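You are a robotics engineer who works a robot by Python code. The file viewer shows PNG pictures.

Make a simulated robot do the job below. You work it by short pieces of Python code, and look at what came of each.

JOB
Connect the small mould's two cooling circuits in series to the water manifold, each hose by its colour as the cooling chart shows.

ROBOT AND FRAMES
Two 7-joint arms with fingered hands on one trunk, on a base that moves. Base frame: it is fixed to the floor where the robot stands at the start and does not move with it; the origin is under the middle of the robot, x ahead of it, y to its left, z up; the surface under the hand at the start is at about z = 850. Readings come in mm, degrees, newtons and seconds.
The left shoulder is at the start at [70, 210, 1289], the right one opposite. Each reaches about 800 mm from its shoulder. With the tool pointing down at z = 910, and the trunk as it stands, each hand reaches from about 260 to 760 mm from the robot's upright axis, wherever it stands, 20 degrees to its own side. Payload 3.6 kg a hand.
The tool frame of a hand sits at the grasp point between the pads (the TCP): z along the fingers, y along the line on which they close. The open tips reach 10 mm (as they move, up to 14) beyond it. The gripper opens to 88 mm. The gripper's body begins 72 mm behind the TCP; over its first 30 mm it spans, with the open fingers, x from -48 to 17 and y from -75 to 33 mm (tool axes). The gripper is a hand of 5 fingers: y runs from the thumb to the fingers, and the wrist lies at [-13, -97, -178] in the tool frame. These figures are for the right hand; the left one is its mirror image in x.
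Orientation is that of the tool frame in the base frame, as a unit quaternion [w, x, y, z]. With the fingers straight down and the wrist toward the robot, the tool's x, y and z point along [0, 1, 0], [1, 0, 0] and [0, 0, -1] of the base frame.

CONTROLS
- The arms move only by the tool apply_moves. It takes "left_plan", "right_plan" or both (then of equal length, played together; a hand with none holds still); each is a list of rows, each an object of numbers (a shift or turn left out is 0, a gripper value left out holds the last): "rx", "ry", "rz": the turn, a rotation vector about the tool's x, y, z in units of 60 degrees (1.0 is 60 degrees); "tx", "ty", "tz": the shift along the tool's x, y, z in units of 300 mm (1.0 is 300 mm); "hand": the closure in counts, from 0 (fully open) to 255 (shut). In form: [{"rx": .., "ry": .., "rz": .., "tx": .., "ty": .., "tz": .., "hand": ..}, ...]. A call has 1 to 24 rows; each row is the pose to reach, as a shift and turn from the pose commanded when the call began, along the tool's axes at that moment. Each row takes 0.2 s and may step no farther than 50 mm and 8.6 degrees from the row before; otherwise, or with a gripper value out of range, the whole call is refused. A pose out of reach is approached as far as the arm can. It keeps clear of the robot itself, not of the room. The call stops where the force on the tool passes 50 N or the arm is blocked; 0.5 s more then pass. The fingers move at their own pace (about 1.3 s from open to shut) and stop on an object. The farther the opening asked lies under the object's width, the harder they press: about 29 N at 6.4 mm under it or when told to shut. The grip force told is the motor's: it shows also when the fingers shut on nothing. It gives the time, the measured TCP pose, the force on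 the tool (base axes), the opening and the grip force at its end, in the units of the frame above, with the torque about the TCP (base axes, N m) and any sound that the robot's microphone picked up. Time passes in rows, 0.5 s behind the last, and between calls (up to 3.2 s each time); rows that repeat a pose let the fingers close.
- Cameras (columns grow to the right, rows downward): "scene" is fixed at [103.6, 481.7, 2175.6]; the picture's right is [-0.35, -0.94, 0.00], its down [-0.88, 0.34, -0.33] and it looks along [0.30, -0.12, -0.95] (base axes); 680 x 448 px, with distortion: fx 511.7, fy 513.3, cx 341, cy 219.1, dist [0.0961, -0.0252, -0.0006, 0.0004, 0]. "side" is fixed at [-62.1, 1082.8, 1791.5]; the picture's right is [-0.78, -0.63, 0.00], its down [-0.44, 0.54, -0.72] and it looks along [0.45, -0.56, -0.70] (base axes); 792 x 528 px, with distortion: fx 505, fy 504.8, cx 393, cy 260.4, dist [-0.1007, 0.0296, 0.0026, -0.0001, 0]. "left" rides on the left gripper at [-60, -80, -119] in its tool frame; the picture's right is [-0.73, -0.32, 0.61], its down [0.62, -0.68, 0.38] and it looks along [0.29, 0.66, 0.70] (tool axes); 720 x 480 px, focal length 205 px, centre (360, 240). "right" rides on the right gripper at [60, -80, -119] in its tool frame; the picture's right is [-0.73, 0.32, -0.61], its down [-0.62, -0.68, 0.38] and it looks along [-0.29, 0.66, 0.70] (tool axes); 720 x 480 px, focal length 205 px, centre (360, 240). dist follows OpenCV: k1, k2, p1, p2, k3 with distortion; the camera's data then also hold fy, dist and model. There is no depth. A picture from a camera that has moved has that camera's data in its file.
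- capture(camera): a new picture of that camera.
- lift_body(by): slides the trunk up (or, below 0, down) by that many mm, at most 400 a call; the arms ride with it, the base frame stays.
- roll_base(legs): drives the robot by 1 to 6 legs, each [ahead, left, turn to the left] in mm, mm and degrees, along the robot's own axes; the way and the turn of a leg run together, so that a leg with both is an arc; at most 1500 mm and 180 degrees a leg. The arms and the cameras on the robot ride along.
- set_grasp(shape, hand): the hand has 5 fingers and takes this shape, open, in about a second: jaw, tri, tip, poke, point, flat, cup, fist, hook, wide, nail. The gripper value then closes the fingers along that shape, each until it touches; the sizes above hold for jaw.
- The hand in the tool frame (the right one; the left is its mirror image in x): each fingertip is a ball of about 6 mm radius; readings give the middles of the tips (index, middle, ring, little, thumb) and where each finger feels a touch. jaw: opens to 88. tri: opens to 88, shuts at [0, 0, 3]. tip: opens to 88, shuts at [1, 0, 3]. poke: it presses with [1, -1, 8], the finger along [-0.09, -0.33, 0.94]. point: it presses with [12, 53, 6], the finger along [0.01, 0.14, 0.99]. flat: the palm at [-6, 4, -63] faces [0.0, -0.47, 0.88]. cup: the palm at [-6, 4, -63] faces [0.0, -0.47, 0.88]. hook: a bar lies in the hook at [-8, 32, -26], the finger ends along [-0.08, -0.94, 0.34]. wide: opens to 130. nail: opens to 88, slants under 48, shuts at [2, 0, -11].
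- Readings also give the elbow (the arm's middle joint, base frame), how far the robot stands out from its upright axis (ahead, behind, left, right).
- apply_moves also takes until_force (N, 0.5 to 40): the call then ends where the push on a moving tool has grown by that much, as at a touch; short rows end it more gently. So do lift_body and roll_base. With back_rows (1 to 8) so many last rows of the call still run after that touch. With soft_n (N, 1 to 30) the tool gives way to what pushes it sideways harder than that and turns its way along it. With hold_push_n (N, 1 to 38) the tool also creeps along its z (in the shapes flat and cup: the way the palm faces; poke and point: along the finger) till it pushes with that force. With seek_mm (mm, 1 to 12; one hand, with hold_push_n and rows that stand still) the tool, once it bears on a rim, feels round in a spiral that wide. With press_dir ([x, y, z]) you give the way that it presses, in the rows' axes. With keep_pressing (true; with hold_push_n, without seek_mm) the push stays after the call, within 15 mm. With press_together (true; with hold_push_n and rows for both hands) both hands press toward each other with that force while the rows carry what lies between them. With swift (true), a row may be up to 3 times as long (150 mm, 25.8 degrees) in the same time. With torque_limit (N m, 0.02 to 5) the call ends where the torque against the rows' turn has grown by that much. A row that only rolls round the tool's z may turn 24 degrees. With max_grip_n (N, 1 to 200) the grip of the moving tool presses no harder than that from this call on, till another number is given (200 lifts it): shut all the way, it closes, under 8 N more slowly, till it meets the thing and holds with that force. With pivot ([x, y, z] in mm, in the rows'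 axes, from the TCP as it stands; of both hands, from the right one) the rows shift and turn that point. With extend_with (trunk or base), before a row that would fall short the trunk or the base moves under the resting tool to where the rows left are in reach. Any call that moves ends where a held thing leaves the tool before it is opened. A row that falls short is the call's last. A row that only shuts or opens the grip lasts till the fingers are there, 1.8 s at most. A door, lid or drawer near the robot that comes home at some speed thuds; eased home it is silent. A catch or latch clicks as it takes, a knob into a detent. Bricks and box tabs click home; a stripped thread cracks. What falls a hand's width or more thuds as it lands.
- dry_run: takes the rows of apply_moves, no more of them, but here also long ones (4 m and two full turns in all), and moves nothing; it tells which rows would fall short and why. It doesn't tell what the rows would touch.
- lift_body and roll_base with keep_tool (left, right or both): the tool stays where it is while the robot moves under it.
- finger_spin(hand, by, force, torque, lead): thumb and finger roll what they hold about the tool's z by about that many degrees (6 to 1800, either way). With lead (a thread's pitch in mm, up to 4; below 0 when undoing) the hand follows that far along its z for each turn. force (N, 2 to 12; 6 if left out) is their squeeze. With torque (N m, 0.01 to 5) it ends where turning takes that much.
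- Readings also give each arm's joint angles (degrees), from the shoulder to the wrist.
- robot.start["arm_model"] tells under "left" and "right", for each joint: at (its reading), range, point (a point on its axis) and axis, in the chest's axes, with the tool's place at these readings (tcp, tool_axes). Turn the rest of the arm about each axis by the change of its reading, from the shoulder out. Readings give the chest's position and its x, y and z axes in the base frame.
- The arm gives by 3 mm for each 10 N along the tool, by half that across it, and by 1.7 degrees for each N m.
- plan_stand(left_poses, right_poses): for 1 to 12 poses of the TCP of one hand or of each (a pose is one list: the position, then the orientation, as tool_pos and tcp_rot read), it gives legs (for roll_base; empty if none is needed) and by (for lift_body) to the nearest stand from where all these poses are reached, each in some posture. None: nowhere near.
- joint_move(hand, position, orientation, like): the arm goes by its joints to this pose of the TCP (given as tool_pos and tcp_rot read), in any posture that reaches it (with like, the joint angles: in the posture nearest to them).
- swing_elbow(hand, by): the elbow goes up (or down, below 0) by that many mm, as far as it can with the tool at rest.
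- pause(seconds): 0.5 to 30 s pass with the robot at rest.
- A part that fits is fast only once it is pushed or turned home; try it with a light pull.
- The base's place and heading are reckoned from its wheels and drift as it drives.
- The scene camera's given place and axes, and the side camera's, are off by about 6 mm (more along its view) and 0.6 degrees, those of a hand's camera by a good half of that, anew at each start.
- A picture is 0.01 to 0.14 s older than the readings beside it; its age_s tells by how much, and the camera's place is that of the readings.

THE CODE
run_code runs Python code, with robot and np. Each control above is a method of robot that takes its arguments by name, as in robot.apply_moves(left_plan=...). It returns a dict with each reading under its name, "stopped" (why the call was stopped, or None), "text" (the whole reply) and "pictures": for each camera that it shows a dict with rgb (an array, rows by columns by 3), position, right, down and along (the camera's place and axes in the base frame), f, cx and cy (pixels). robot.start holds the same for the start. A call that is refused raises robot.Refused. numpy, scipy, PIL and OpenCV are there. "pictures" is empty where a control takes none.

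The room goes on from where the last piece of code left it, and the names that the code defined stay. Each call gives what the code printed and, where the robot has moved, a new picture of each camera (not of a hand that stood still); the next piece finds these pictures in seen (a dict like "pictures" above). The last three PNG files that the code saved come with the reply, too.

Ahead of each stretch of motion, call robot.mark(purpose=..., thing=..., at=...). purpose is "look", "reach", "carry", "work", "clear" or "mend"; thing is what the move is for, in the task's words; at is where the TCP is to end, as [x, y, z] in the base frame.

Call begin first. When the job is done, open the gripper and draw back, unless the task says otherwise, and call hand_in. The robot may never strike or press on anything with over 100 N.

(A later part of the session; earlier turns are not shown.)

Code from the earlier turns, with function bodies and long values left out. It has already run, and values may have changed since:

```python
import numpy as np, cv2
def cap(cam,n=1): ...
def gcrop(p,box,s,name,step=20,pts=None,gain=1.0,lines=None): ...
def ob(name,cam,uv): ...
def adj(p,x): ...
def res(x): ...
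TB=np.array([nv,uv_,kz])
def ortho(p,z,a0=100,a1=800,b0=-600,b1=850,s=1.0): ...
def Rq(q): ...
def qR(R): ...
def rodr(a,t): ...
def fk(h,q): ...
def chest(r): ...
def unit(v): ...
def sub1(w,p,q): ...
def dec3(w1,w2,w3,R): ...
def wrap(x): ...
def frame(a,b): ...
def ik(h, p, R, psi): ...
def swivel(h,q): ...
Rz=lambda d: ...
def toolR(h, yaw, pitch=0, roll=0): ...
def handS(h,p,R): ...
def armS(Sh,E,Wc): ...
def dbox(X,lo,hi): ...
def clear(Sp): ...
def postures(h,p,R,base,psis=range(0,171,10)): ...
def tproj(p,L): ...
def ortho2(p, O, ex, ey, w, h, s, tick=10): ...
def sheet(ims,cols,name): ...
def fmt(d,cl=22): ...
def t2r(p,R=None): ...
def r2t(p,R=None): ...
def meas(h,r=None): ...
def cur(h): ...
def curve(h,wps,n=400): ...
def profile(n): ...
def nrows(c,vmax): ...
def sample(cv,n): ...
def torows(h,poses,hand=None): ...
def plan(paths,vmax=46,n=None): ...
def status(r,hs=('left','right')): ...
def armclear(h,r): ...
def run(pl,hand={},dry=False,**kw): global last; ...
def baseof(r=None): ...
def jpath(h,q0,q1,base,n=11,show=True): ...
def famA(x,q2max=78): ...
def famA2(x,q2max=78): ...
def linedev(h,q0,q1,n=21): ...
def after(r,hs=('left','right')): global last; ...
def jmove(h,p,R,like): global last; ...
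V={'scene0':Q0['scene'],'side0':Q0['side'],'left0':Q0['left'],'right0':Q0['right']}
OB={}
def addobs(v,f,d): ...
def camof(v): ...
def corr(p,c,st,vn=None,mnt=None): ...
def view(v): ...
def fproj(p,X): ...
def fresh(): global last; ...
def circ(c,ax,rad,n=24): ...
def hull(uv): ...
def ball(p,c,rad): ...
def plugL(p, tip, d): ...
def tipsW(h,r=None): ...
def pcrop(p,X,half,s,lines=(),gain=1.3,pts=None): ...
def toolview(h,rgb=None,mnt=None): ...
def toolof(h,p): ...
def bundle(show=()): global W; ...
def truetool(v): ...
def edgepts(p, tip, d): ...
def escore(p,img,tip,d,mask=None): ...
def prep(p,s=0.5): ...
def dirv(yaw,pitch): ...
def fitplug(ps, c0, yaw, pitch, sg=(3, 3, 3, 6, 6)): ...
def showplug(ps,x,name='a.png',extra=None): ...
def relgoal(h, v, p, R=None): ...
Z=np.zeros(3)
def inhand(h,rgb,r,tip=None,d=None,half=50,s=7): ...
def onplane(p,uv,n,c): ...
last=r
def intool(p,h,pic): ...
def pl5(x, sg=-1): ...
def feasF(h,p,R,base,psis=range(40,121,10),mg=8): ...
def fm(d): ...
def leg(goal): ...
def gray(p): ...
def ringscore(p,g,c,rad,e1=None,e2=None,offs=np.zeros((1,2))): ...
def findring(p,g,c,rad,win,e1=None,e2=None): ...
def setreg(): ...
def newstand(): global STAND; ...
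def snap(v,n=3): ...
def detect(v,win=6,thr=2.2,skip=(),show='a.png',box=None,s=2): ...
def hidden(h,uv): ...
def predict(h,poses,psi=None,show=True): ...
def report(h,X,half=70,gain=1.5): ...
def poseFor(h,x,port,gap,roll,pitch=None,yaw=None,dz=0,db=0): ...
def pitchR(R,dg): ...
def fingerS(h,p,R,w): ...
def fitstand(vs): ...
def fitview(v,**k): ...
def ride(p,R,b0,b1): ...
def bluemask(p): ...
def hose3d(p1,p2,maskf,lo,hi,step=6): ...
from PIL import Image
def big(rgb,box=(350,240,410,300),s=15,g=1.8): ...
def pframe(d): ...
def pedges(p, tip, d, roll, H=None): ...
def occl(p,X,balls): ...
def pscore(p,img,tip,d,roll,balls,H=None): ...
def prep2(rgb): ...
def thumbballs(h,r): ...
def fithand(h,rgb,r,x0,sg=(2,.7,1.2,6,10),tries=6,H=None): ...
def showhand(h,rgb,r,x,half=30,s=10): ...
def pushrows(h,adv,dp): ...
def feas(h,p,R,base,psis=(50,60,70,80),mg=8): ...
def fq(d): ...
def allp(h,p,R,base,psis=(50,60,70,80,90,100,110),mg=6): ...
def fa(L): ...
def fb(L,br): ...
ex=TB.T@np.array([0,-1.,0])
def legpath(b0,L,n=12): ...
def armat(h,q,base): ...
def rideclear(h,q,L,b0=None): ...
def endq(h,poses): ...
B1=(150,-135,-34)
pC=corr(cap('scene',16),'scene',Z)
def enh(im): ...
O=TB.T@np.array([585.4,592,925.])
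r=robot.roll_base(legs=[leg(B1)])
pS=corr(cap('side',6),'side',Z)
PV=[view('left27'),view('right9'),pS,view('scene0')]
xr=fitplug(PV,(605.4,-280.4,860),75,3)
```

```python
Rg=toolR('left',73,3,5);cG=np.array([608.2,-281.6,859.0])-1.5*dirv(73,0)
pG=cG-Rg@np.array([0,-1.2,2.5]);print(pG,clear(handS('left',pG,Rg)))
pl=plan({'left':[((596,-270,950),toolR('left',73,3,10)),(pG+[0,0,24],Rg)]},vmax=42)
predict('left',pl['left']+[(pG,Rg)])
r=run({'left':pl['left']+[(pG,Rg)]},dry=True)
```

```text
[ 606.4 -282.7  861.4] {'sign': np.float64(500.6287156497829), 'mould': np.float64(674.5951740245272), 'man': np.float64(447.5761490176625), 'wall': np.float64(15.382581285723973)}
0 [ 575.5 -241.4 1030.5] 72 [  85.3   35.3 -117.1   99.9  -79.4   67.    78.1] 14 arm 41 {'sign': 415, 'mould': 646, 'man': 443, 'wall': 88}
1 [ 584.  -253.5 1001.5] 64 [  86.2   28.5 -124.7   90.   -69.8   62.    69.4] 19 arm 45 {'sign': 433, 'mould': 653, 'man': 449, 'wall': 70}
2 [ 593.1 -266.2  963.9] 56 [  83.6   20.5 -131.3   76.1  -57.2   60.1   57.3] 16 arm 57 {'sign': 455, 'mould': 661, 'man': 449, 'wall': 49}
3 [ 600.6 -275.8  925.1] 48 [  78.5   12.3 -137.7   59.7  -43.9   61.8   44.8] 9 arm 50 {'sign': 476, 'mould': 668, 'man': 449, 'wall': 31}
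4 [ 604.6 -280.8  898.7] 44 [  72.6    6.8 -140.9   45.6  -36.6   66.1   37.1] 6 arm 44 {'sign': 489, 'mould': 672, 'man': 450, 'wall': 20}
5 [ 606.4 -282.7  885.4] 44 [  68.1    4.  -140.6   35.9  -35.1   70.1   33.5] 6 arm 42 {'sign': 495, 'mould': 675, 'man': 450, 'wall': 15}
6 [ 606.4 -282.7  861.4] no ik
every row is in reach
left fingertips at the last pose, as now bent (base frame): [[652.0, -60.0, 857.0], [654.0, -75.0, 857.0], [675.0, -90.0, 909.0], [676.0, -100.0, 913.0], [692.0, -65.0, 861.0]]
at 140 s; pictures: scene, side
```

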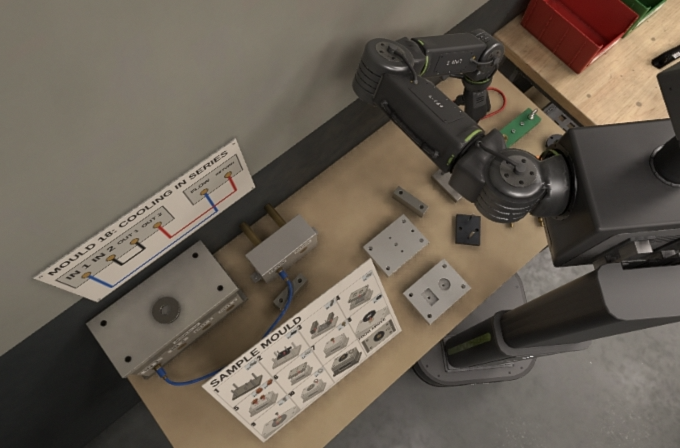

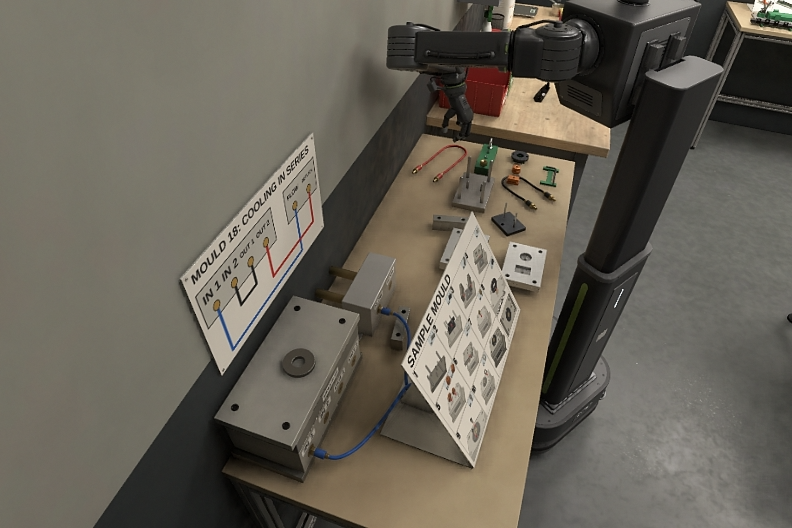

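```python
b=baseof()
for dz in(-40,-70,-100): print(dz,[(x[0],x[1].round().tolist(),round(x[2]),round(x[3])) for x in allp('left',pG,Rg,b[:3]+(b[3]+dz,),mg=0) if x[1][5]>0])
r=robot.lift_body(by=-70);after(r)
pl=plan({'left':[((598,-272,930),toolR('left',73,3,9)),(pG+[0,0,24],Rg)]},vmax=40)
if predict('left',pl['left'])>25:
    r=run(pl)
    snap('left28');rgb=V['left28']['rgb']
    pm,Rm=r2t(*meas('left',r));c_=Rm.T@(cG-pm);print(c_)
    x=fithand('left',rgb,last,[33.5-c_[0],c_[1],c_[2],0,4],sg=(3,3,1.2,6,5),tries=4)
    showhand('left',rgb,last,x,s=12).save('a.png')
```

```text
-40 [(50, [71.0, 8.0, -135.0, 43.0, -42.0, 70.0, 38.0], 11, 40), (60, [68.0, 10.0, -125.0, 43.0, -52.0, 73.0, 40.0], 8, 40), (70, [65.0, 12.0, -115.0, 43.0, -62.0, 76.0, 43.0], 5, 40), (80, [61.0, 13.0, -105.0, 43.0, -71.0, 79.0, 44.0], 2, 40)]
-70 [(50, [76.0, 11.0, -135.0, 53.0, -42.0, 69.0, 42.0], 12, 38), (60, [73.0, 14.0, -125.0, 53.0, -52.0, 72.0, 45.0], 9, 38), (70, [69.0, 16.0, -115.0, 53.0, -62.0, 76.0, 47.0], 5, 38), (80, [65.0, 17.0, -105.0, 53.0, -71.0, 80.0, 49.0], 1, 38)]
-100 [(50, [82.0, 13.0, -135.0, 60.0, -43.0, 68.0, 45.0], 12, 36), (60, [78.0, 17.0, -125.0, 60.0, -52.0, 72.0, 48.0], 9, 36), (70, [73.0, 19.0, -115.0, 60.0, -62.0, 76.0, 51.0], 5, 36), (80, [68.0, 21.0, -105.0, 60.0, -71.0, 81.0, 53.0], 0, 37)]
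t 141.9 stopped None trunk [193.0, -81.4, 1334.7] base [186.4, -78.5, -14.3]
left T [ 571.8 -235.   977.9] F [ 0.2 -0.7  0.9] w 26.6 g 0.1 q [85.2, 38.3, -113.4, 105.3, -83.1, 70.0, 82.4] sw 76 clr {'sign': 227, 'mould': 466, 'man': 343, 'wall': 38}
right T [ 405.1 -671.5 1262.5] F [0.1 0.6 0.5] w 87.6 g 0.1 q [123.7, 71.5, -109.7, 110.8, 87.2, -64.8, 28.6] sw 89 clr {'sign': 647, 'mould': 972, 'man': 821, 'wall': 302}
   stops so far : 1
0 [ 578.4 -244.5  969.7] 72 [  86.5   34.7 -116.7   99.2  -77.4   68.1   77.3] 13 arm 40 {'sign': 419, 'mould': 636, 'man': 428, 'wall': 84}
1 [ 590.2 -261.3  950.1] 68 [  85.5   28.9 -119.6   87.5  -68.3   68.1   67.7] 13 arm 45 {'sign': 448, 'mould': 653, 'man': 439, 'wall': 57}
2 [ 600.8 -275.6  919.7] 60 [  83.7   20.7 -126.3   72.3  -55.3   68.2   55.1] 13 arm 47 {'sign': 477, 'mould': 667, 'man': 447, 'wall': 30}
3 [ 605.1 -281.2  897.1] 56 [  80.9   16.1 -129.6   63.1  -49.2   69.1   48.7] 12 arm 39 {'sign': 490, 'mould': 673, 'man': 450, 'wall': 20}
4 [ 606.4 -282.7  885.4] 56 [  78.5   14.5 -129.3   58.4  -48.3   70.6   46.3] 10 arm 36 {'sign': 495, 'mould': 675, 'man': 450, 'wall': 15}
left rows 5 off [-0.2 -0.2 -1.3] 0.48
t 143.5 stopped None trunk [192.9, -82.6, 1335.2] base [186.4, -78.4, -14.3]
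left T [ 606.1 -283.   884.1] F [-0.   0.8  0.8] w 26.6 g 0.1 q [74.1, 17.6, -118.4, 59.1, -59.0, 74.8, 50.2] sw 67 clr {'sign': 236, 'mould': 523, 'man': 357, 'wall': 15}
   left joints allow a turn about the tool's z of : [190.0, -90.0]
   stops so far : 1
[ 1.   0.4 25.1]
   [32.9, -1.8, 24.9, 0.4, 2.5] 6 511.0 tip [-32.9  -1.5  26.3]
   [32.2, -1.2, 25.9, 1.6, 4.9] 7 499.3 tip [-32.1  -0.3  28.7]
   [32.5, -1.4, 26.0, 0.7, 2.9] 56 474.1 tip [-32.5  -1.   27.6]
at 144 s; pictures: scene, right, left, side, a.png
```

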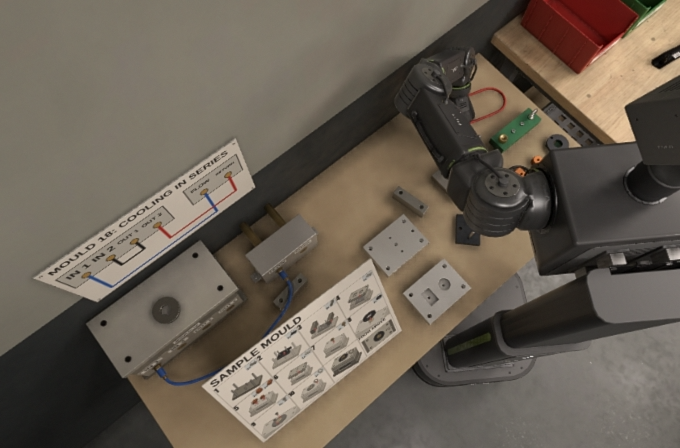

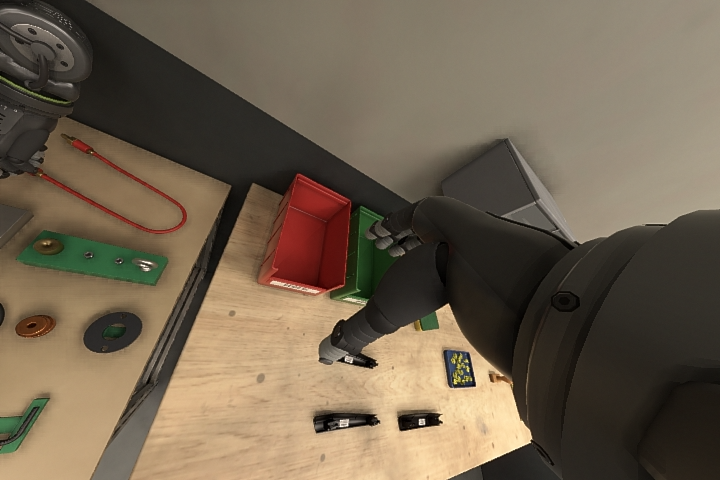

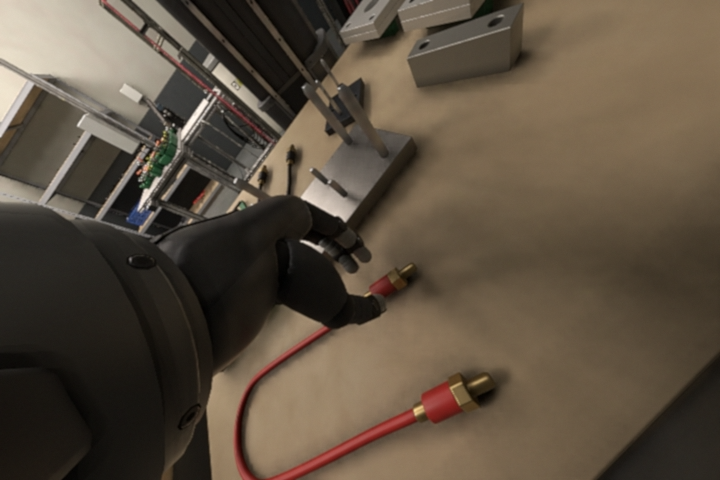

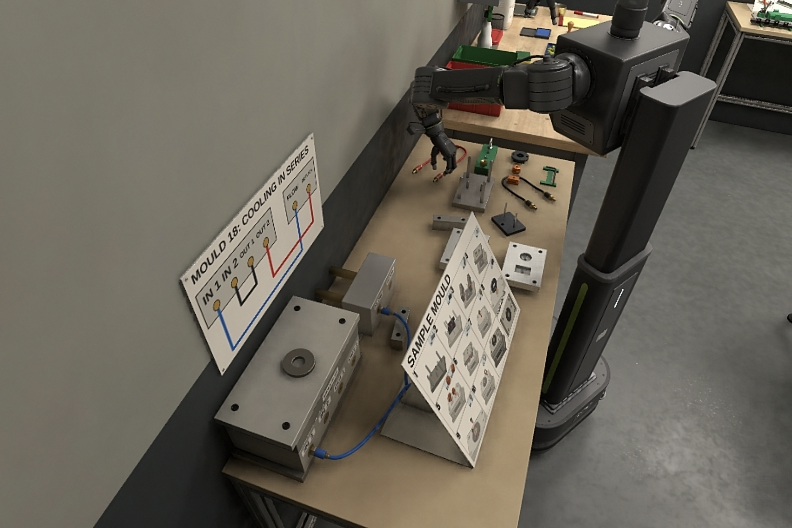

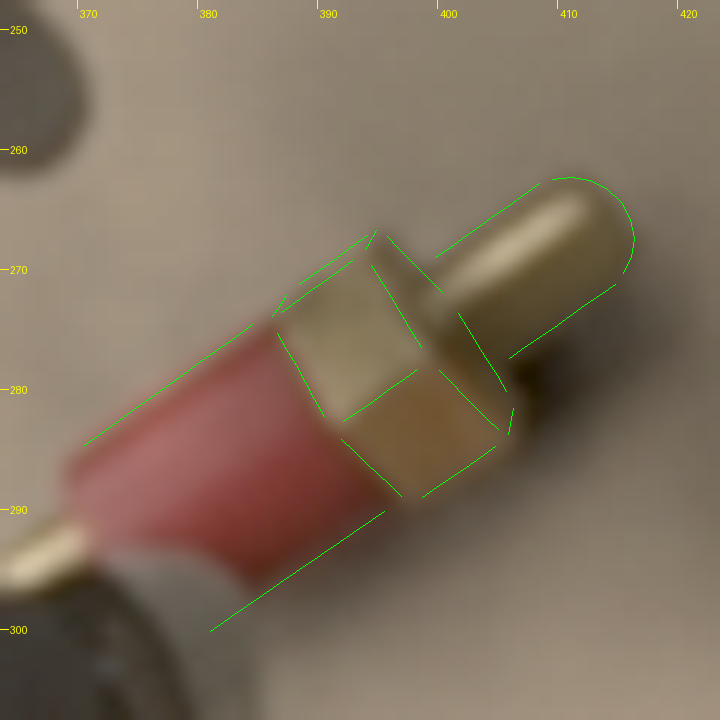

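```python
def descend(h,x,Rg,s=33.5,zt=863):
    pm,Rm=r2t(*meas(h,last));pc,Rc=cur(h);tip,d=pl5(x,-1 if h=='left' else 1);dw=Rm@d;c=pm+Rm@tip-s*dw
    print('plug',c,'yaw',round(np.degrees(np.arctan2(dw[1],dw[0])),1),'pitch',round(np.degrees(np.arcsin(dw[2])),1))
    g=c-Rg@np.array([0,-1.2,2.5])+(pc-pm)*[.5,.5,0];g[2]=zt+(pc-pm)[2]*.5
    P=plan({h:[(np.r_[g[:2],max(g[2]+1,min(pc[2]-1,g[2]+12))],Rg),(g+[0,0,2],Rg)]},vmax=14)[h]+[(g+[0,0,-1.2*k],Rg) for k in range(5)]
    return run({h:P},until_force=2)
xm=[32.7,-1.5,25.3,0.8,3]
r=descend('left',xm,Rg)
print(r['left_fingertips'])
snap('left29');rgb=V['left29']['rgb']
x=fithand('left',rgb,last,[33.5,-1.2,2.5,0,3],sg=(3,2,1,6,4),tries=4)
showhand('left',rgb,last,x,s=12).save('a.png')
```

```text
plug [ 609.7 -283.4  859. ] yaw 73.8 pitch 0.2
left rows 7 off [ 1.1 -0.6  3.3] 0.36
t 145.6 stopped stopped in row 6 (left hand): the force on the tool changed by as much as was asked; the commanded pose now lies on the row's line, as far along as the tool got trunk [193.2, -82.7, 1335.2] base [186.4, -78.5, -14.3]
left T [ 609.5 -283.5  862.1] F [ 0.1 -0.   0.2] w 28.5 g 0.1 q [70.8, 15.2, -118.1, 52.8, -59.2, 74.8, 47.0] sw 67 clr {'sign': 234, 'mould': 524, 'man': 352, 'wall': 12}
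   left joints allow a turn about the tool's z of : [190.0, -90.0]
   stops so far : 1
   stopped in row 6 (left hand) : the force on the tool changed by as much as was asked; the commanded pose now lies on the row's line, as far along as the tool got
[[-8.2, 19.4, 2.4], [6.9, 18.8, 3.2], [21.0, -6.2, -47.6], [31.3, -6.7, -52.1], [-0.3, -19.9, 3.1]]
   [33.7, -0.4, 1.6, -0.2, 4.0] 6 579.4 tip [-33.6  -0.5   4. ]
   [33.7, -0.4, 1.5, -0.1, 4.1] 6 579.3 tip [-33.6  -0.5   3.9]
   [33.6, -0.6, 2.4, 0.6, 2.9] 0 544.1 tip [-33.6  -0.3   4.1]
at 146 s; pictures: scene, left, side, a.png
```

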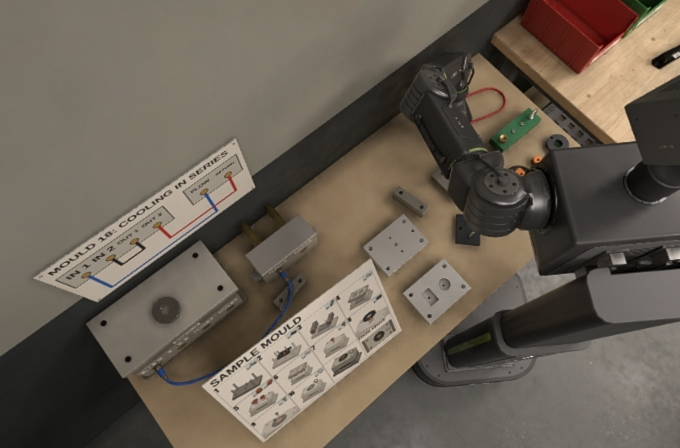

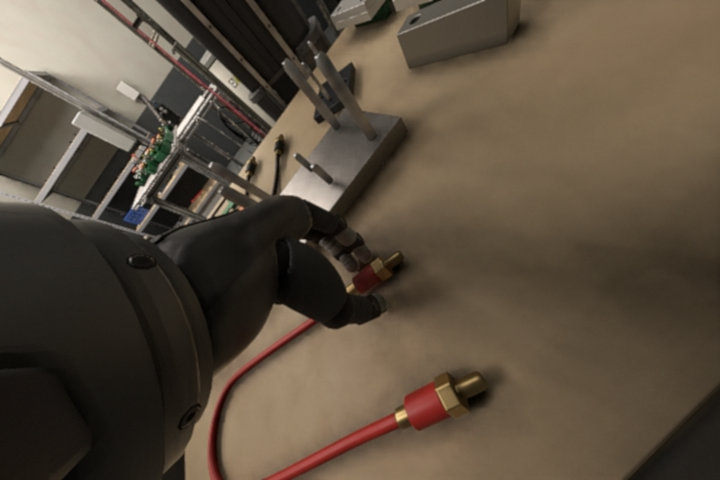

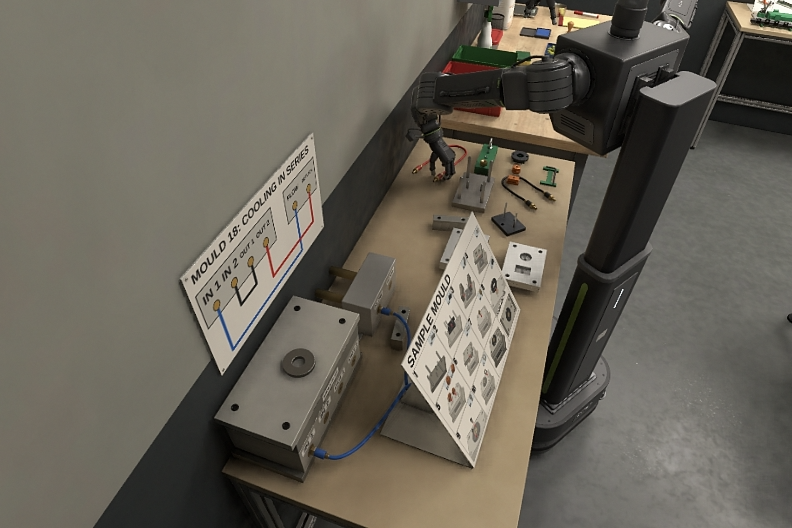

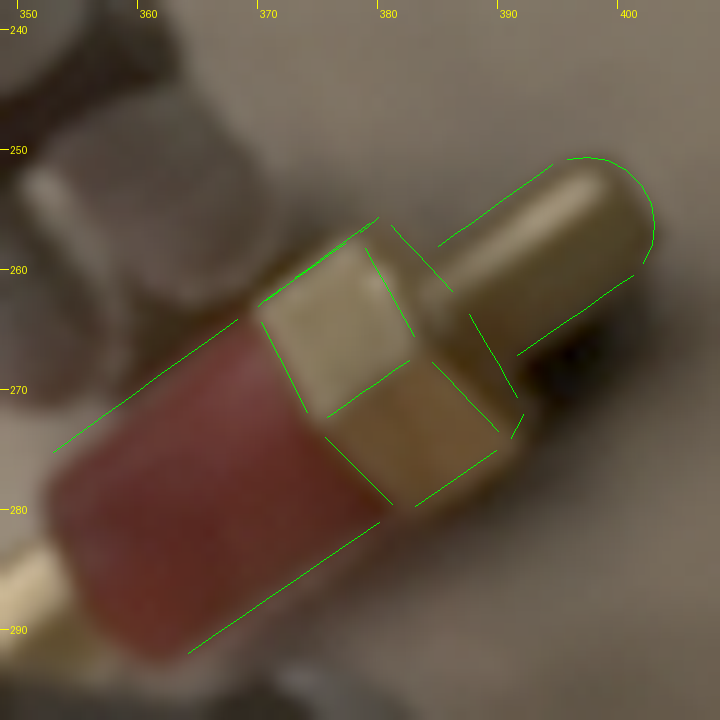

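```python
def grip(h):
    p1,R1=cur(h);p1=p1+[0,0,.2]
    r=run({h:[(p1,R1)]},hand={h:255},max_grip_n=7)
    if r[h+'_width']>9: r=run({h:[(p1+[0,0,z],R1) for z in(1,3,7)]},hand={h:255},max_grip_n=14)
    print(r[h+'_fingertips']);return r
r=grip('left')
snap('left30');rgb=V['left30']['rgb']
x=fithand('left',rgb,last,[33.3,-2.5,2.5,0,3],sg=(2,1,1.5,5,6),tries=4)
showhand('left',rgb,last,x,s=12).save('a.png')
def bestbase(h,p,R,bases,br='F',z=1403):
    out=[]
    for B in bases:
        L=[x for x in postures(h,np.array(p,float),R,tuple(B[:3])+((B[3],) if len(B)>3 else (z,)),(55,65)) if famA2(x,90) and (x[1][5]>0)==(br=='F')]
        if len(L)>=2: out.append((min(min(x[2] for x in L)*2.5,min(x[3] for x in L)),B,round(min(x[2] for x in L)),round(min(x[3] for x in L))))
    out.sort(key=lambda t:-t[0]);return [o[1:] for o in out[:2]]
bs=[(a,b,hd) for a in(0,60,120) for b in(60,160,260) for hd in(-25,-40,-55)]
for p in[(540,160,861),(600,150,861),(650,160,861)]:
    for yw in(-30,-55):
        R=toolR('left',yw,3,2);print(p,yw,{k:round(v) for k,v in clear(handS('left',np.array(p,float),R)).items()},bestbase('left',p,R,bs))
```

```text
left rows 1 off [-1.2  0.5  0.1] 0.0
t 146.8 stopped None trunk [193.1, -82.7, 1335.2] base [186.4, -78.5, -14.3]
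left T [ 608.3 -283.   862.4] F [ 0.   0.4 -0.1] w 14.3 g 7.2 q [70.9, 15.4, -118.2, 53.2, -59.3, 74.7, 47.2] sw 67 clr {'sign': 235, 'mould': 524, 'man': 353, 'wall': 13}
   left_touch : [[-7.3, 7.6, 3.7], [7.7, 7.7, 3.1], None, None, [-0.1, -9.6, 3.8]]
   left joints allow a turn about the tool's z of : [190.0, -90.0]
   stops so far : 1
left rows 3 off [-1.  -0.3 -0.3] 0.0
t 147.9 stopped None trunk [192.9, -82.7, 1335.2] base [186.4, -78.5, -14.3]
left T [ 608.6 -283.8  869. ] F [ 0.8 -0.7 -0.7] w 11.6 g 14.2 q [71.7, 16.0, -118.1, 54.6, -59.3, 74.8, 48.0] sw 67 clr {'sign': 236, 'mould': 524, 'man': 354, 'wall': 13}
   left_touch : [[-6.4, 7.7, 4.7], [6.9, 9.1, 3.8], None, None, [1.1, -9.1, 3.7]]
   left joints allow a turn about the tool's z of : [190.0, -90.0]
   stops so far : 1
[[-7.4, 10.4, 2.5], [6.8, 12.1, 2.8], [21.2, -4.0, -54.3], [30.9, -5.2, -59.0], [1.3, -12.0, 2.0]]
   [33.2, -3.2, 1.6, -3.5, 5.8] 7 523.6 tip [-32.9  -5.2   5. ]
   [32.6, -2.1, 3.3, -3.5, 5.8] 7 513.5 tip [-32.3  -4.1   6.7]
   [32.9, -3.5, 2.2, -2.5, 5.5] 49 475.1 tip [-32.7  -4.9   5.4]
(540, 160, 861) -30 {'sign': 71, 'mould': 236, 'man': 33, 'wall': 174} [((0, 260, -55), 6, 17), ((60, 160, -25), 6, 17)]
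(540, 160, 861) -55 {'sign': 34, 'mould': 227, 'man': 32, 'wall': 168} [((60, 260, -55), 4, 15), ((60, 160, -40), 5, 9)]
(600, 150, 861) -30 {'sign': 115, 'mould': 237, 'man': 8, 'wall': 114} [((0, 60, -40), 12, 38), ((0, 160, -40), 11, 40)]
(600, 150, 861) -55 {'sign': 80, 'mould': 233, 'man': 3, 'wall': 108} [((0, 260, -55), 15, 37), ((60, 160, -25), 12, 37)]
(650, 160, 861) -30 {'sign': 147, 'mould': 227, 'man': -3, 'wall': 64} [((0, 60, -40), 18, 57), ((0, 160, -40), 16, 54)]
(650, 160, 861) -55 {'sign': 115, 'mould': 223, 'man': -7, 'wall': 58} [((0, 260, -55), 21, 61), ((0, 160, -40), 24, 50)]
at 148 s; pictures: scene, left, side, a.png
```

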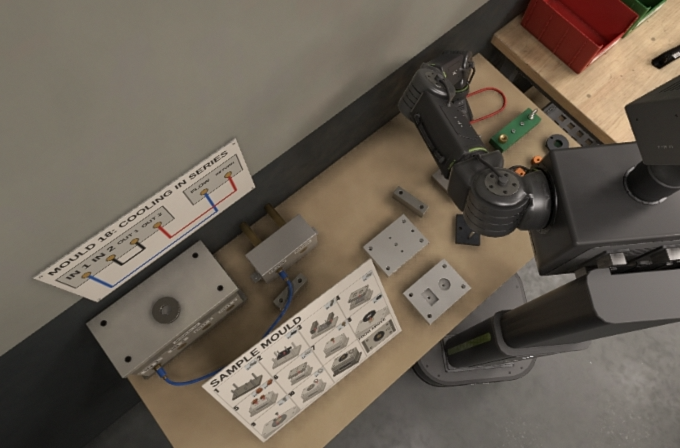

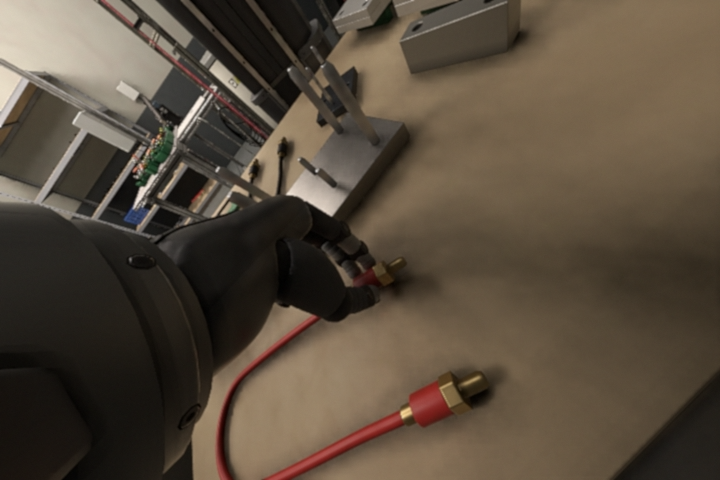

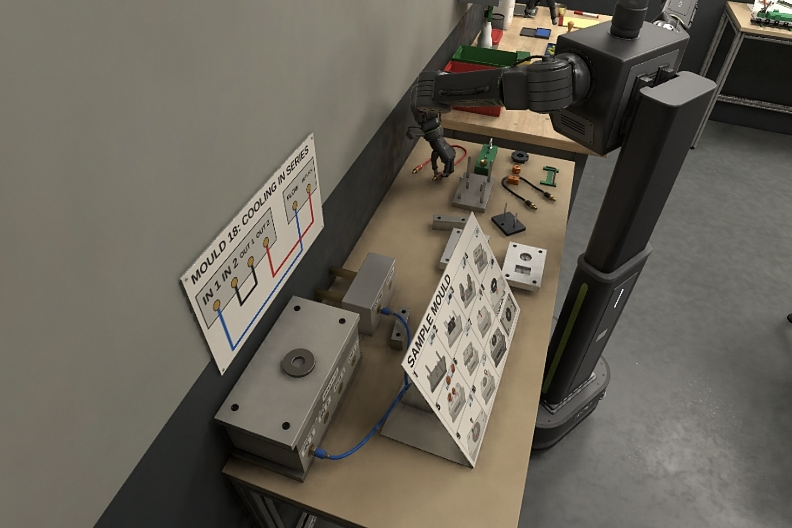

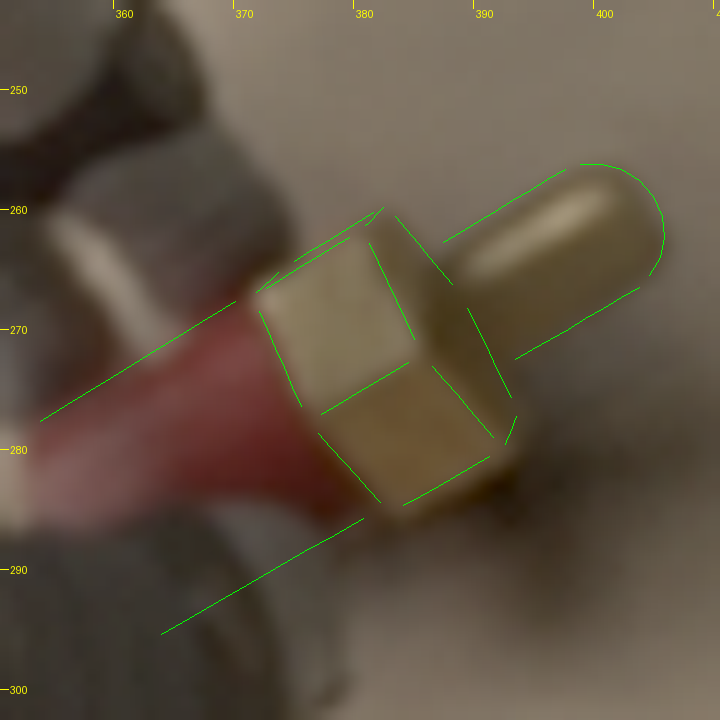

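```python
bsR=[(a,b,hd) for a in(120,170) for b in(180,260,340) for hd in(5,20,35)]
for p in[(530,170,861),(570,165,861),(610,160,861)]:
    for yw in(-35,-60,-90):
        R=toolR('right',yw,3,5);print(p,yw,{k:round(v) for k,v in clear(handS('right',np.array(p,float),R)).items()},bestbase('right',p,R,bsR))
p,R=poseFor('right',[32.7,-2.7,3.2,0,6],'RET',-14,22)
print(bestbase('right',p,R,bsR))
for B in bsR: print(B,fb(allp('right',p,R,B+(1403,)),'F'))
```

```text
(530, 170, 861) -35 {'sign': 97, 'mould': 150, 'man': 16, 'wall': 109} [((170, 260, 35), 13, 42), ((120, 180, 35), 12, 90)]
(530, 170, 861) -60 {'sign': 125, 'mould': 168, 'man': 7, 'wall': 104} [((170, 260, 35), 18, 46), ((120, 180, 35), 16, 87)]
(530, 170, 861) -90 {'sign': 147, 'mould': 205, 'man': 6, 'wall': 82} [((170, 260, 35), 26, 58), ((120, 260, 35), 23, 94)]
(570, 165, 861) -35 {'sign': 133, 'mould': 154, 'man': -10, 'wall': 69} [((170, 180, 35), 13, 40), ((170, 260, 35), 11, 43)]
(570, 165, 861) -60 {'sign': 163, 'mould': 173, 'man': -4, 'wall': 64} [((170, 260, 35), 16, 47), ((170, 180, 35), 16, 38)]
(570, 165, 861) -90 {'sign': 185, 'mould': 210, 'man': -2, 'wall': 42} [((170, 260, 35), 23, 57), ((120, 180, 35), 21, 62)]
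(610, 160, 861) -35 {'sign': 171, 'mould': 158, 'man': -5, 'wall': 29} [((170, 180, 35), 10, 39), ((170, 260, 35), 9, 43)]
(610, 160, 861) -60 {'sign': 202, 'mould': 178, 'man': -2, 'wall': 24} [((170, 180, 35), 14, 39), ((170, 260, 35), 13, 40)]
(610, 160, 861) -90 {'sign': 223, 'mould': 215, 'man': -1, 'wall': 2} [((170, 340, 20), 14, 28), ((120, 260, 35), 14, 28)]
yaw -0.0 pitch 6.0 plug dir [1.0, -0.0, 0.0]
[((120, 340, 35), 15, 71), ((170, 340, 35), 13, 47)]
(120, 180, 5) 60 m12 c62 | 70 m14 c61 | 80 m9 c58
(120, 180, 20) 60 m13 c70 | 70 m14 c69 | 80 m8 c68
(120, 180, 35) 60 m14 c76 | 70 m14 c75 | 80 m7 c73
(120, 260, 5) 60 m12 c65 | 70 m15 c64 | 80 m9 c60
(120, 260, 20) 60 m13 c71 | 70 m14 c70 | 80 m8 c68
(120, 260, 35) 60 m15 c76 | 70 m13 c74 | 80 m6 c71
(120, 340, 5) 60 m13 c64 | 70 m15 c62 | 80 m9 c57
(120, 340, 20) 60 m15 c70 | 70 m14 c67 | 80 m8 c64
(120, 340, 35) 50 m8 c75 | 60 m18 c72 | 70 m12 c69 | 80 m6 c66
(170, 180, 5) 60 m10 c69 | 70 m14 c68 | 80 m8 c67
(170, 180, 20) 60 m10 c76 | 70 m14 c75 | 80 m8 c74
(170, 180, 35) 60 m10 c33 | 70 m14 c36 | 80 m7 c45
(170, 260, 5) 60 m10 c71 | 70 m14 c70 | 80 m8 c68
(170, 260, 20) 60 m9 c66 | 70 m13 c75 | 80 m7 c74
(170, 260, 35) 60 m11 c28 | 70 m12 c40
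(170, 340, 5) 60 m10 c71 | 70 m14 c69 | 80 m8 c66
(170, 340, 20) 60 m11 c76 | 70 m12 c73 | 80 m6 c70
(170, 340, 35) 60 m15 c57 | 70 m10 c75
at 148 s; pictures: none, as the robot has not moved
```

```python
import io,contextlib
def quiet(f,*a,**k):
    with contextlib.redirect_stdout(io.StringIO()): return f(*a,**k)
def mc(h,p,R,B,psis=(60,70)):
    L=[x for x in postures(h,np.array(p,float),R,tuple(B[:3])+(B[3] if len(B)>3 else 1403,),psis,) if famA2(x,90) and x[1][5]>0]
    return '%2d/%3d'%(min(x[2] for x in L),min(x[3] for x in L)) if len(L)>=len(psis) else '  -   '
X0=[32.7,-2.7,3.2,0,6]
T=[('left',)+quiet(poseFor,'left',X0,'OUT2',-14,30),('right',)+quiet(poseFor,'right',X0,'RET',-14,24),('right',(590,60,861),toolR('right',-60,3,7)),('right',(590,60,861),toolR('right',-90,3,7)),('right',(590,60,861),toolR('right',-35,3,7)),('left',(560,350,1030),toolR('left',40,10,30))]
print('stand  OUT2 RET pick-60 pick-90 pick-35 hold')
for B in [(a,b,hd) for a in(140,190) for b in(200,280,360) for hd in(0,12,24)]:
    print(B,' '.join(mc(h,p,R,B) for h,p,R in T))
```

```text
stand  OUT2 RET pick-60 pick-90 pick-35 hold
(140, 200, 0) 23/ 26 11/ 63  3/ 80  5/ 62  4/105 10/121
(140, 200, 12) 19/ 22 12/ 69  6/ 74 11/ 57  5/ 99 10/119
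(140, 200, 24) 17/ 17 12/ 74  8/ 71 14/ 53  5/ 95 11/116
(140, 280, 0) 17/ 35 11/ 64  4/ 81  5/ 63  4/106 10/123
(140, 280, 12) 15/ 30 11/ 69  5/ 76  8/ 59  5/102 10/120
(140, 280, 24) 14/ 23 12/ 73  6/ 74 10/ 57  4/ 99 10/117
(140, 360, 0) 13/ 44 12/ 62  4/ 83  3/ 65  5/108  9/124
(140, 360, 12) 13/ 36 13/ 66  5/ 80  6/ 62  5/105  9/120
(140, 360, 24) 12/ 27 14/ 69  5/ 78  7/ 60  5/104   -   
(190, 200, 0) 23/ 29  9/ 70  7/ 73 12/ 55  5/ 98  9/124
(190, 200, 12) 17/ 27  9/ 75  9/ 68 16/ 51  6/ 91 10/122
(190, 200, 24) 15/ 23  9/ 41 11/ 65 18/ 48  7/ 61 10/119
(190, 280, 0) 14/ 42  8/ 70  6/ 75 10/ 57  5/100 10/107
(190, 280, 12) 13/ 37  8/ 72  7/ 71 12/ 54  5/ 96 10/124
(190, 280, 24) 12/ 30  8/ 36  7/ 69 13/ 52  4/ 94 10/120
(190, 360, 0) 10/ 53  9/ 68  5/ 78  7/ 60  5/104 10/103
(190, 360, 12) 10/ 46  9/ 72  5/ 76  8/ 58  4/101  9/124
(190, 360, 24) 10/ 37 12/ 62   -      -      -      -
at 148 s; pictures: none, as the robot has not moved
```

```python
b=baseof();bU=b[:3]+(b[3]+68,)
def endq2(h,poses,b,q=None):
    q=np.array(last[h+'_joint angles']) if q is None else q;ps0=swivel(h,q)
    for p,R in poses:
        c=postures(h,p,R,b,np.arange(round(ps0)-8,round(ps0)+9,4))
        if c: x=min(c,key=lambda x:np.abs(x[1]-q).max()+(50 if x[2]<5 else 0));q=x[1];ps0=x[0]
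    return q
for tp,yw in [((610,-265,1010),62),((600,-270,1000),55)]:
    wps=[((608,-280,920),toolR('left',72,7,12)),(tp,toolR('left',yw,14,24))]
    pl=plan({'left':wps},vmax=40);predict('left',pl['left']);q=endq2('left',pl['left'],b)
    for B2 in[(170,345,-22),(160,345,-16)]:
        L=leg(B2);rideclear('left',q,L,bU);rideclear('right',np.array(last['right_joint angles']),L,bU)
        print([armat('left',q,bb)[0][:2].round().tolist() for bb in legpath(bU,L,6)])
```

```text
0 [ 608.9 -282.9  882.9] 67 [  74.    17.2 -118.6   58.8  -60.9   74.3   51.3] 7 arm 40 {'sign': 496, 'mould': 677, 'man': 452, 'wall': 19}
1 [ 608.1 -280.9  909.9] 59 [  82.7   17.7 -127.2   68.9  -57.6   68.6   57.1] 12 arm 52 {'sign': 488, 'mould': 678, 'man': 457, 'wall': 35}
2 [ 608.1 -277.3  943.5] 51 [  92.6   16.6 -135.2   79.1  -55.8   63.5   61.8] 12 arm 60 {'sign': 475, 'mould': 682, 'man': 467, 'wall': 54}
3 [ 608.6 -271.9  976.8] 47 [ 100.4   16.  -138.8   87.7  -58.    61.2   66.4] 8 arm 62 {'sign': 462, 'mould': 686, 'man': 463, 'wall': 70}
4 [ 609.4 -267.5  999. ] 47 [ 104.2   16.8 -138.5   92.9  -61.7   61.8   70.3] 8 arm 63 {'sign': 453, 'mould': 685, 'man': 460, 'wall': 78}
5 [ 610. -265. 1010.] 47 [ 106.1   17.2 -138.4   95.4  -63.5   62.3   72. ] 9 arm 64 {'sign': 449, 'mould': 683, 'man': 458, 'wall': 81}
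left {'sign': 158, 'mould': 137, 'man': 120, 'wall': 39} end [ 649.5  314.4 1077.9] a range [147. 174.]
right {'sign': 359, 'mould': 638, 'man': 505, 'wall': 175} end [ 532.6 -127.  1332.8] a range [147. 174.]
[[610.0, -265.0], [628.0, -150.0], [640.0, -34.0], [648.0, 82.0], [651.0, 198.0], [650.0, 314.0]]
left {'sign': 150, 'mould': 98, 'man': 120, 'wall': 37} end [ 640.1  364.7 1077.9] a range [147. 173.]
right {'sign': 348, 'mould': 613, 'man': 477, 'wall': 136} end [ 569.9  -86.5 1332.8] a range [147. 173.]
[[610.0, -265.0], [632.0, -140.0], [646.0, -14.0], [652.0, 112.0], [650.0, 239.0], [640.0, 365.0]]
0 [ 609.3 -282.8  882.2] 67 [  73.8   17.1 -118.5   58.3  -60.7   74.5   50.9] 6 arm 39 {'sign': 497, 'mould': 676, 'man': 452, 'wall': 18}
1 [ 608.5 -281.   908.1] 59 [  82.3   17.6 -127.2   68.   -57.1   68.9   56.2] 12 arm 50 {'sign': 488, 'mould': 678, 'man': 457, 'wall': 32}
2 [ 607.1 -278.5  936. ] 51 [  91.3   16.1 -135.2   77.2  -54.8   63.6   59.6] 12 arm 61 {'sign': 478, 'mould': 682, 'man': 465, 'wall': 51}
3 [ 605.3 -275.9  960.1] 47 [  97.7   15.  -138.9   84.5  -56.2   61.1   61.9] 8 arm 63 {'sign': 467, 'mould': 687, 'man': 465, 'wall': 67}
4 [ 602.9 -273.1  981.8] 47 [ 101.7   15.4 -138.7   90.9  -61.4   61.1   65.8] 8 arm 64 {'sign': 457, 'mould': 687, 'man': 462, 'wall': 78}
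5 [ 601.  -271.   994.3] 47 [ 104.    15.5 -138.5   94.8  -64.8   61.4   68.3] 8 arm 65 {'sign': 451, 'mould': 684, 'man': 460, 'wall': 86}
6 [ 600. -270. 1000.] 47 [ 105.    15.5 -138.4   96.7  -66.6   61.5   69.5] 9 arm 66 {'sign': 448, 'mould': 682, 'man': 459, 'wall': 90}
left {'sign': 145, 'mould': 134, 'man': 110, 'wall': 47} end [ 640.8  307.5 1067.9] a range [147. 174.]
right {'sign': 359, 'mould': 638, 'man': 505, 'wall': 175} end [ 532.6 -127.  1332.8] a range [147. 174.]
[[600.0, -270.0], [618.0, -155.0], [631.0, -40.0], [639.0, 76.0], [642.0, 191.0], [641.0, 307.0]]
left {'sign': 138, 'mould': 97, 'man': 110, 'wall': 49} end [ 632.2  356.9 1067.9] a range [147. 173.]
right {'sign': 348, 'mould': 613, 'man': 477, 'wall': 136} end [ 569.9  -86.5 1332.8] a range [147. 173.]
[[600.0, -270.0], [622.0, -146.0], [637.0, -21.0], [643.0, 105.0], [642.0, 231.0], [632.0, 357.0]]
at 148 s; pictures: none, as the robot has not moved
```

```python
robot.mark(purpose='carry',thing='red hose plug to OUT 2',at=[float(v) for v in t2r((547,489,902))])
wps=[((608,-280,920),toolR('left',72,7,12)),((603,-270,1000),toolR('left',63,13,24))]
r=run(plan({'left':wps},vmax=40))
r=robot.lift_body(by=68);after(r)
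snap('left31');rgb=V['left31']['rgb']
x=fithand('left',rgb,last,x,sg=(2,1,1.5,5,6),tries=4)
pS=corr(cap('side',3),'side',Z)
sheet([showhand('left',rgb,last,x,s=10),gcrop(pS,(380,70,530,220),4,None,gain=1.5),gcrop(cap('right',2),(0,40,300,340),2,None,gain=1.2)],3,'a.png')
```

```text
left rows 6 off [  3.4  -8.  -65.3] 11.5
t 149.3 stopped stopped in row 5 (left hand): the held thing left the tool; the commanded pose is now the measured one trunk [194.6, -81.8, 1335.6] base [186.3, -78.5, -14.3]
left T [ 606.4 -278.1  934.7] F [-0.   0.8 -1. ] w 0.1 g 4.1 q [85.1, 22.1, -122.4, 79.7, -68.3, 69.8, 66.5] sw 65 clr {'sign': 242, 'mould': 533, 'man': 385, 'wall': 51}
   left joints allow a turn about the tool's z of : [100.0, -70.0]
   stops so far : 1
   stopped in row 5 (left hand) : the held thing left the tool; the commanded pose is now the measured one
t 150.8 stopped None trunk [193.5, -83.2, 1400.6] base [186.4, -78.5, -14.3]
left T [ 604.4 -276.5 1002.7] F [-0.1 -1.2  0.1] w 0.1 g 14.5 q [85.5, 22.2, -122.6, 80.2, -67.9, 69.7, 66.6] sw 65 clr {'sign': 292, 'mould': 567, 'man': 438, 'wall': 51}
right T [ 406.4 -672.9 1329.5] F [-0.8  0.7  0.1] w 87.6 g 0.1 q [124.6, 71.4, -110.6, 110.7, 87.5, -64.6, 28.5] sw 89 clr {'sign': 672, 'mould': 996, 'man': 852, 'wall': 300}
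   stops so far : 1
   [34.5, -1.1, -0.4, 6.7, -22.0] 49 122.7 tip [-31.8   2.6 -13.4]
   [33.4, -1.4, -1.3, 1.8, -9.2] 33 99.5 tip [-32.9  -0.4  -6.7]
   [33.7, -1.4, -1.5, 1.2, -10.1] 33 98.7 tip [-33.2  -0.7  -7.4]
at 151 s; pictures: scene, right, left, side, a.png
```

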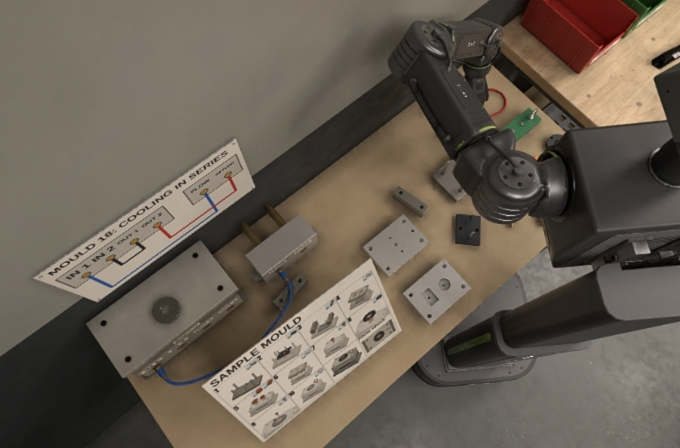

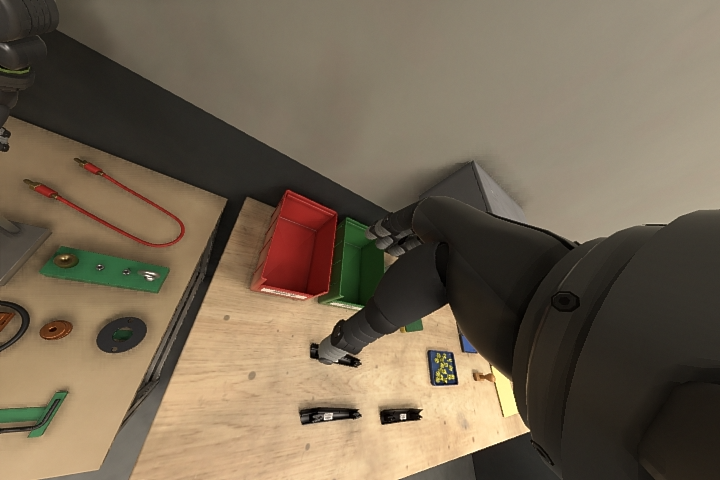

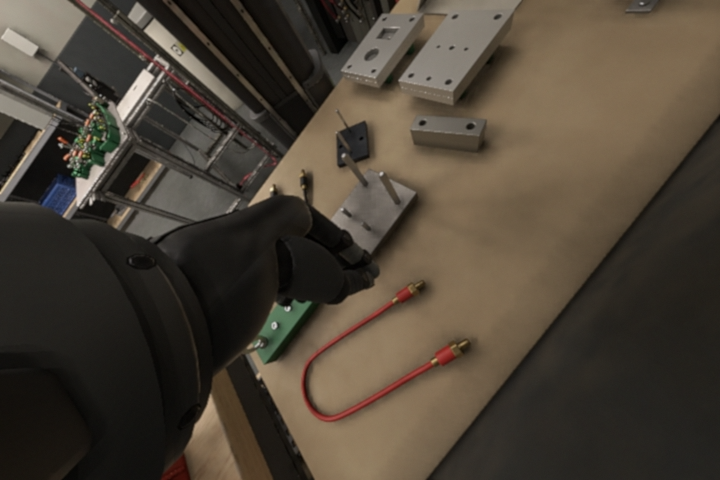

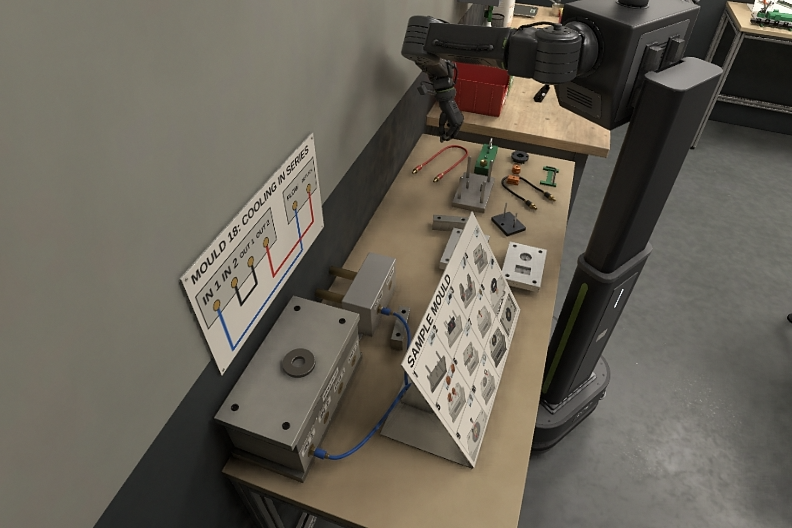

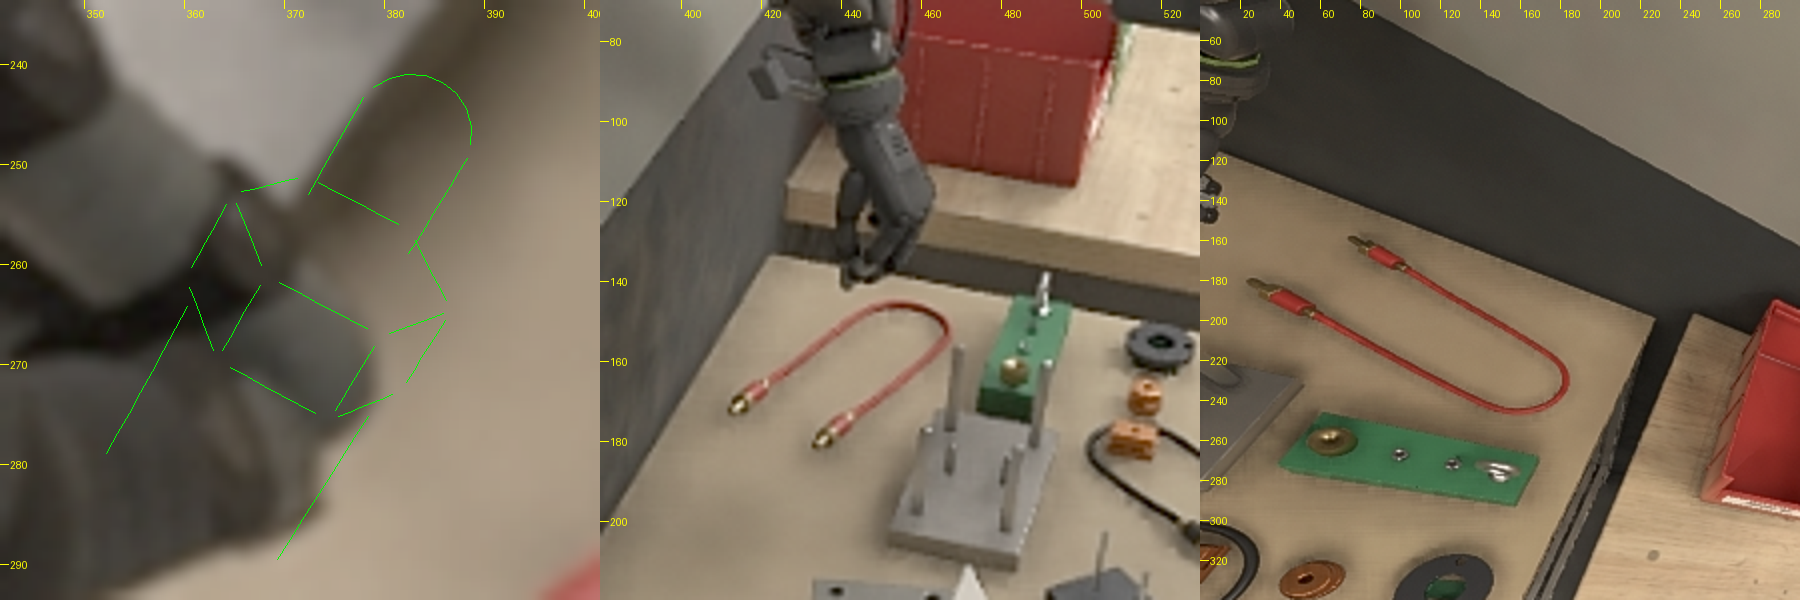

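```python
detect('left31',show=None);fitview('left31');snap('right10')
PV=[view('left31'),view('right10'),corr(cap('side',6),'side',Z)]
xr=fitplug(PV,(608.5,-282,859),73,0,sg=(4,4,1,6,2))
showplug(PV,xr)
```

```text
ha [-0.6  0.5] 7.3; hb [-0.4  0.1] 7.1; hc [-0.2  0.4] 7.2; hd [-0.4  0.4] 6.4; he [-0.4  0.6] 6.9; hf [-0.6  0.7] 5.8; hg [-1.1  2.1] 6.7; hh [-0.5  0.5] 6.8; b21 [-0.8  0.6] 6.9; b22 [-0.5  0.9] 7.4; c1 [-0.2 -0.3] 6.9; c2 [-0.3  0.9] 6.4; c3 [-1.1 -1.2] 6.3; c4 [-0.2  1.2] 5.9; k1 [-0.2  0.6] 4.8; k2 [-0.8  0.1] 4.8; 
left31 shift [0.2 0.5 0.1] res 1.74 tool [ 604.5 -276.4 1003.2]
plug [ 606.4 -281.5  860.1   73.5    1.1] 110.1
at 151 s; pictures: a.png
```

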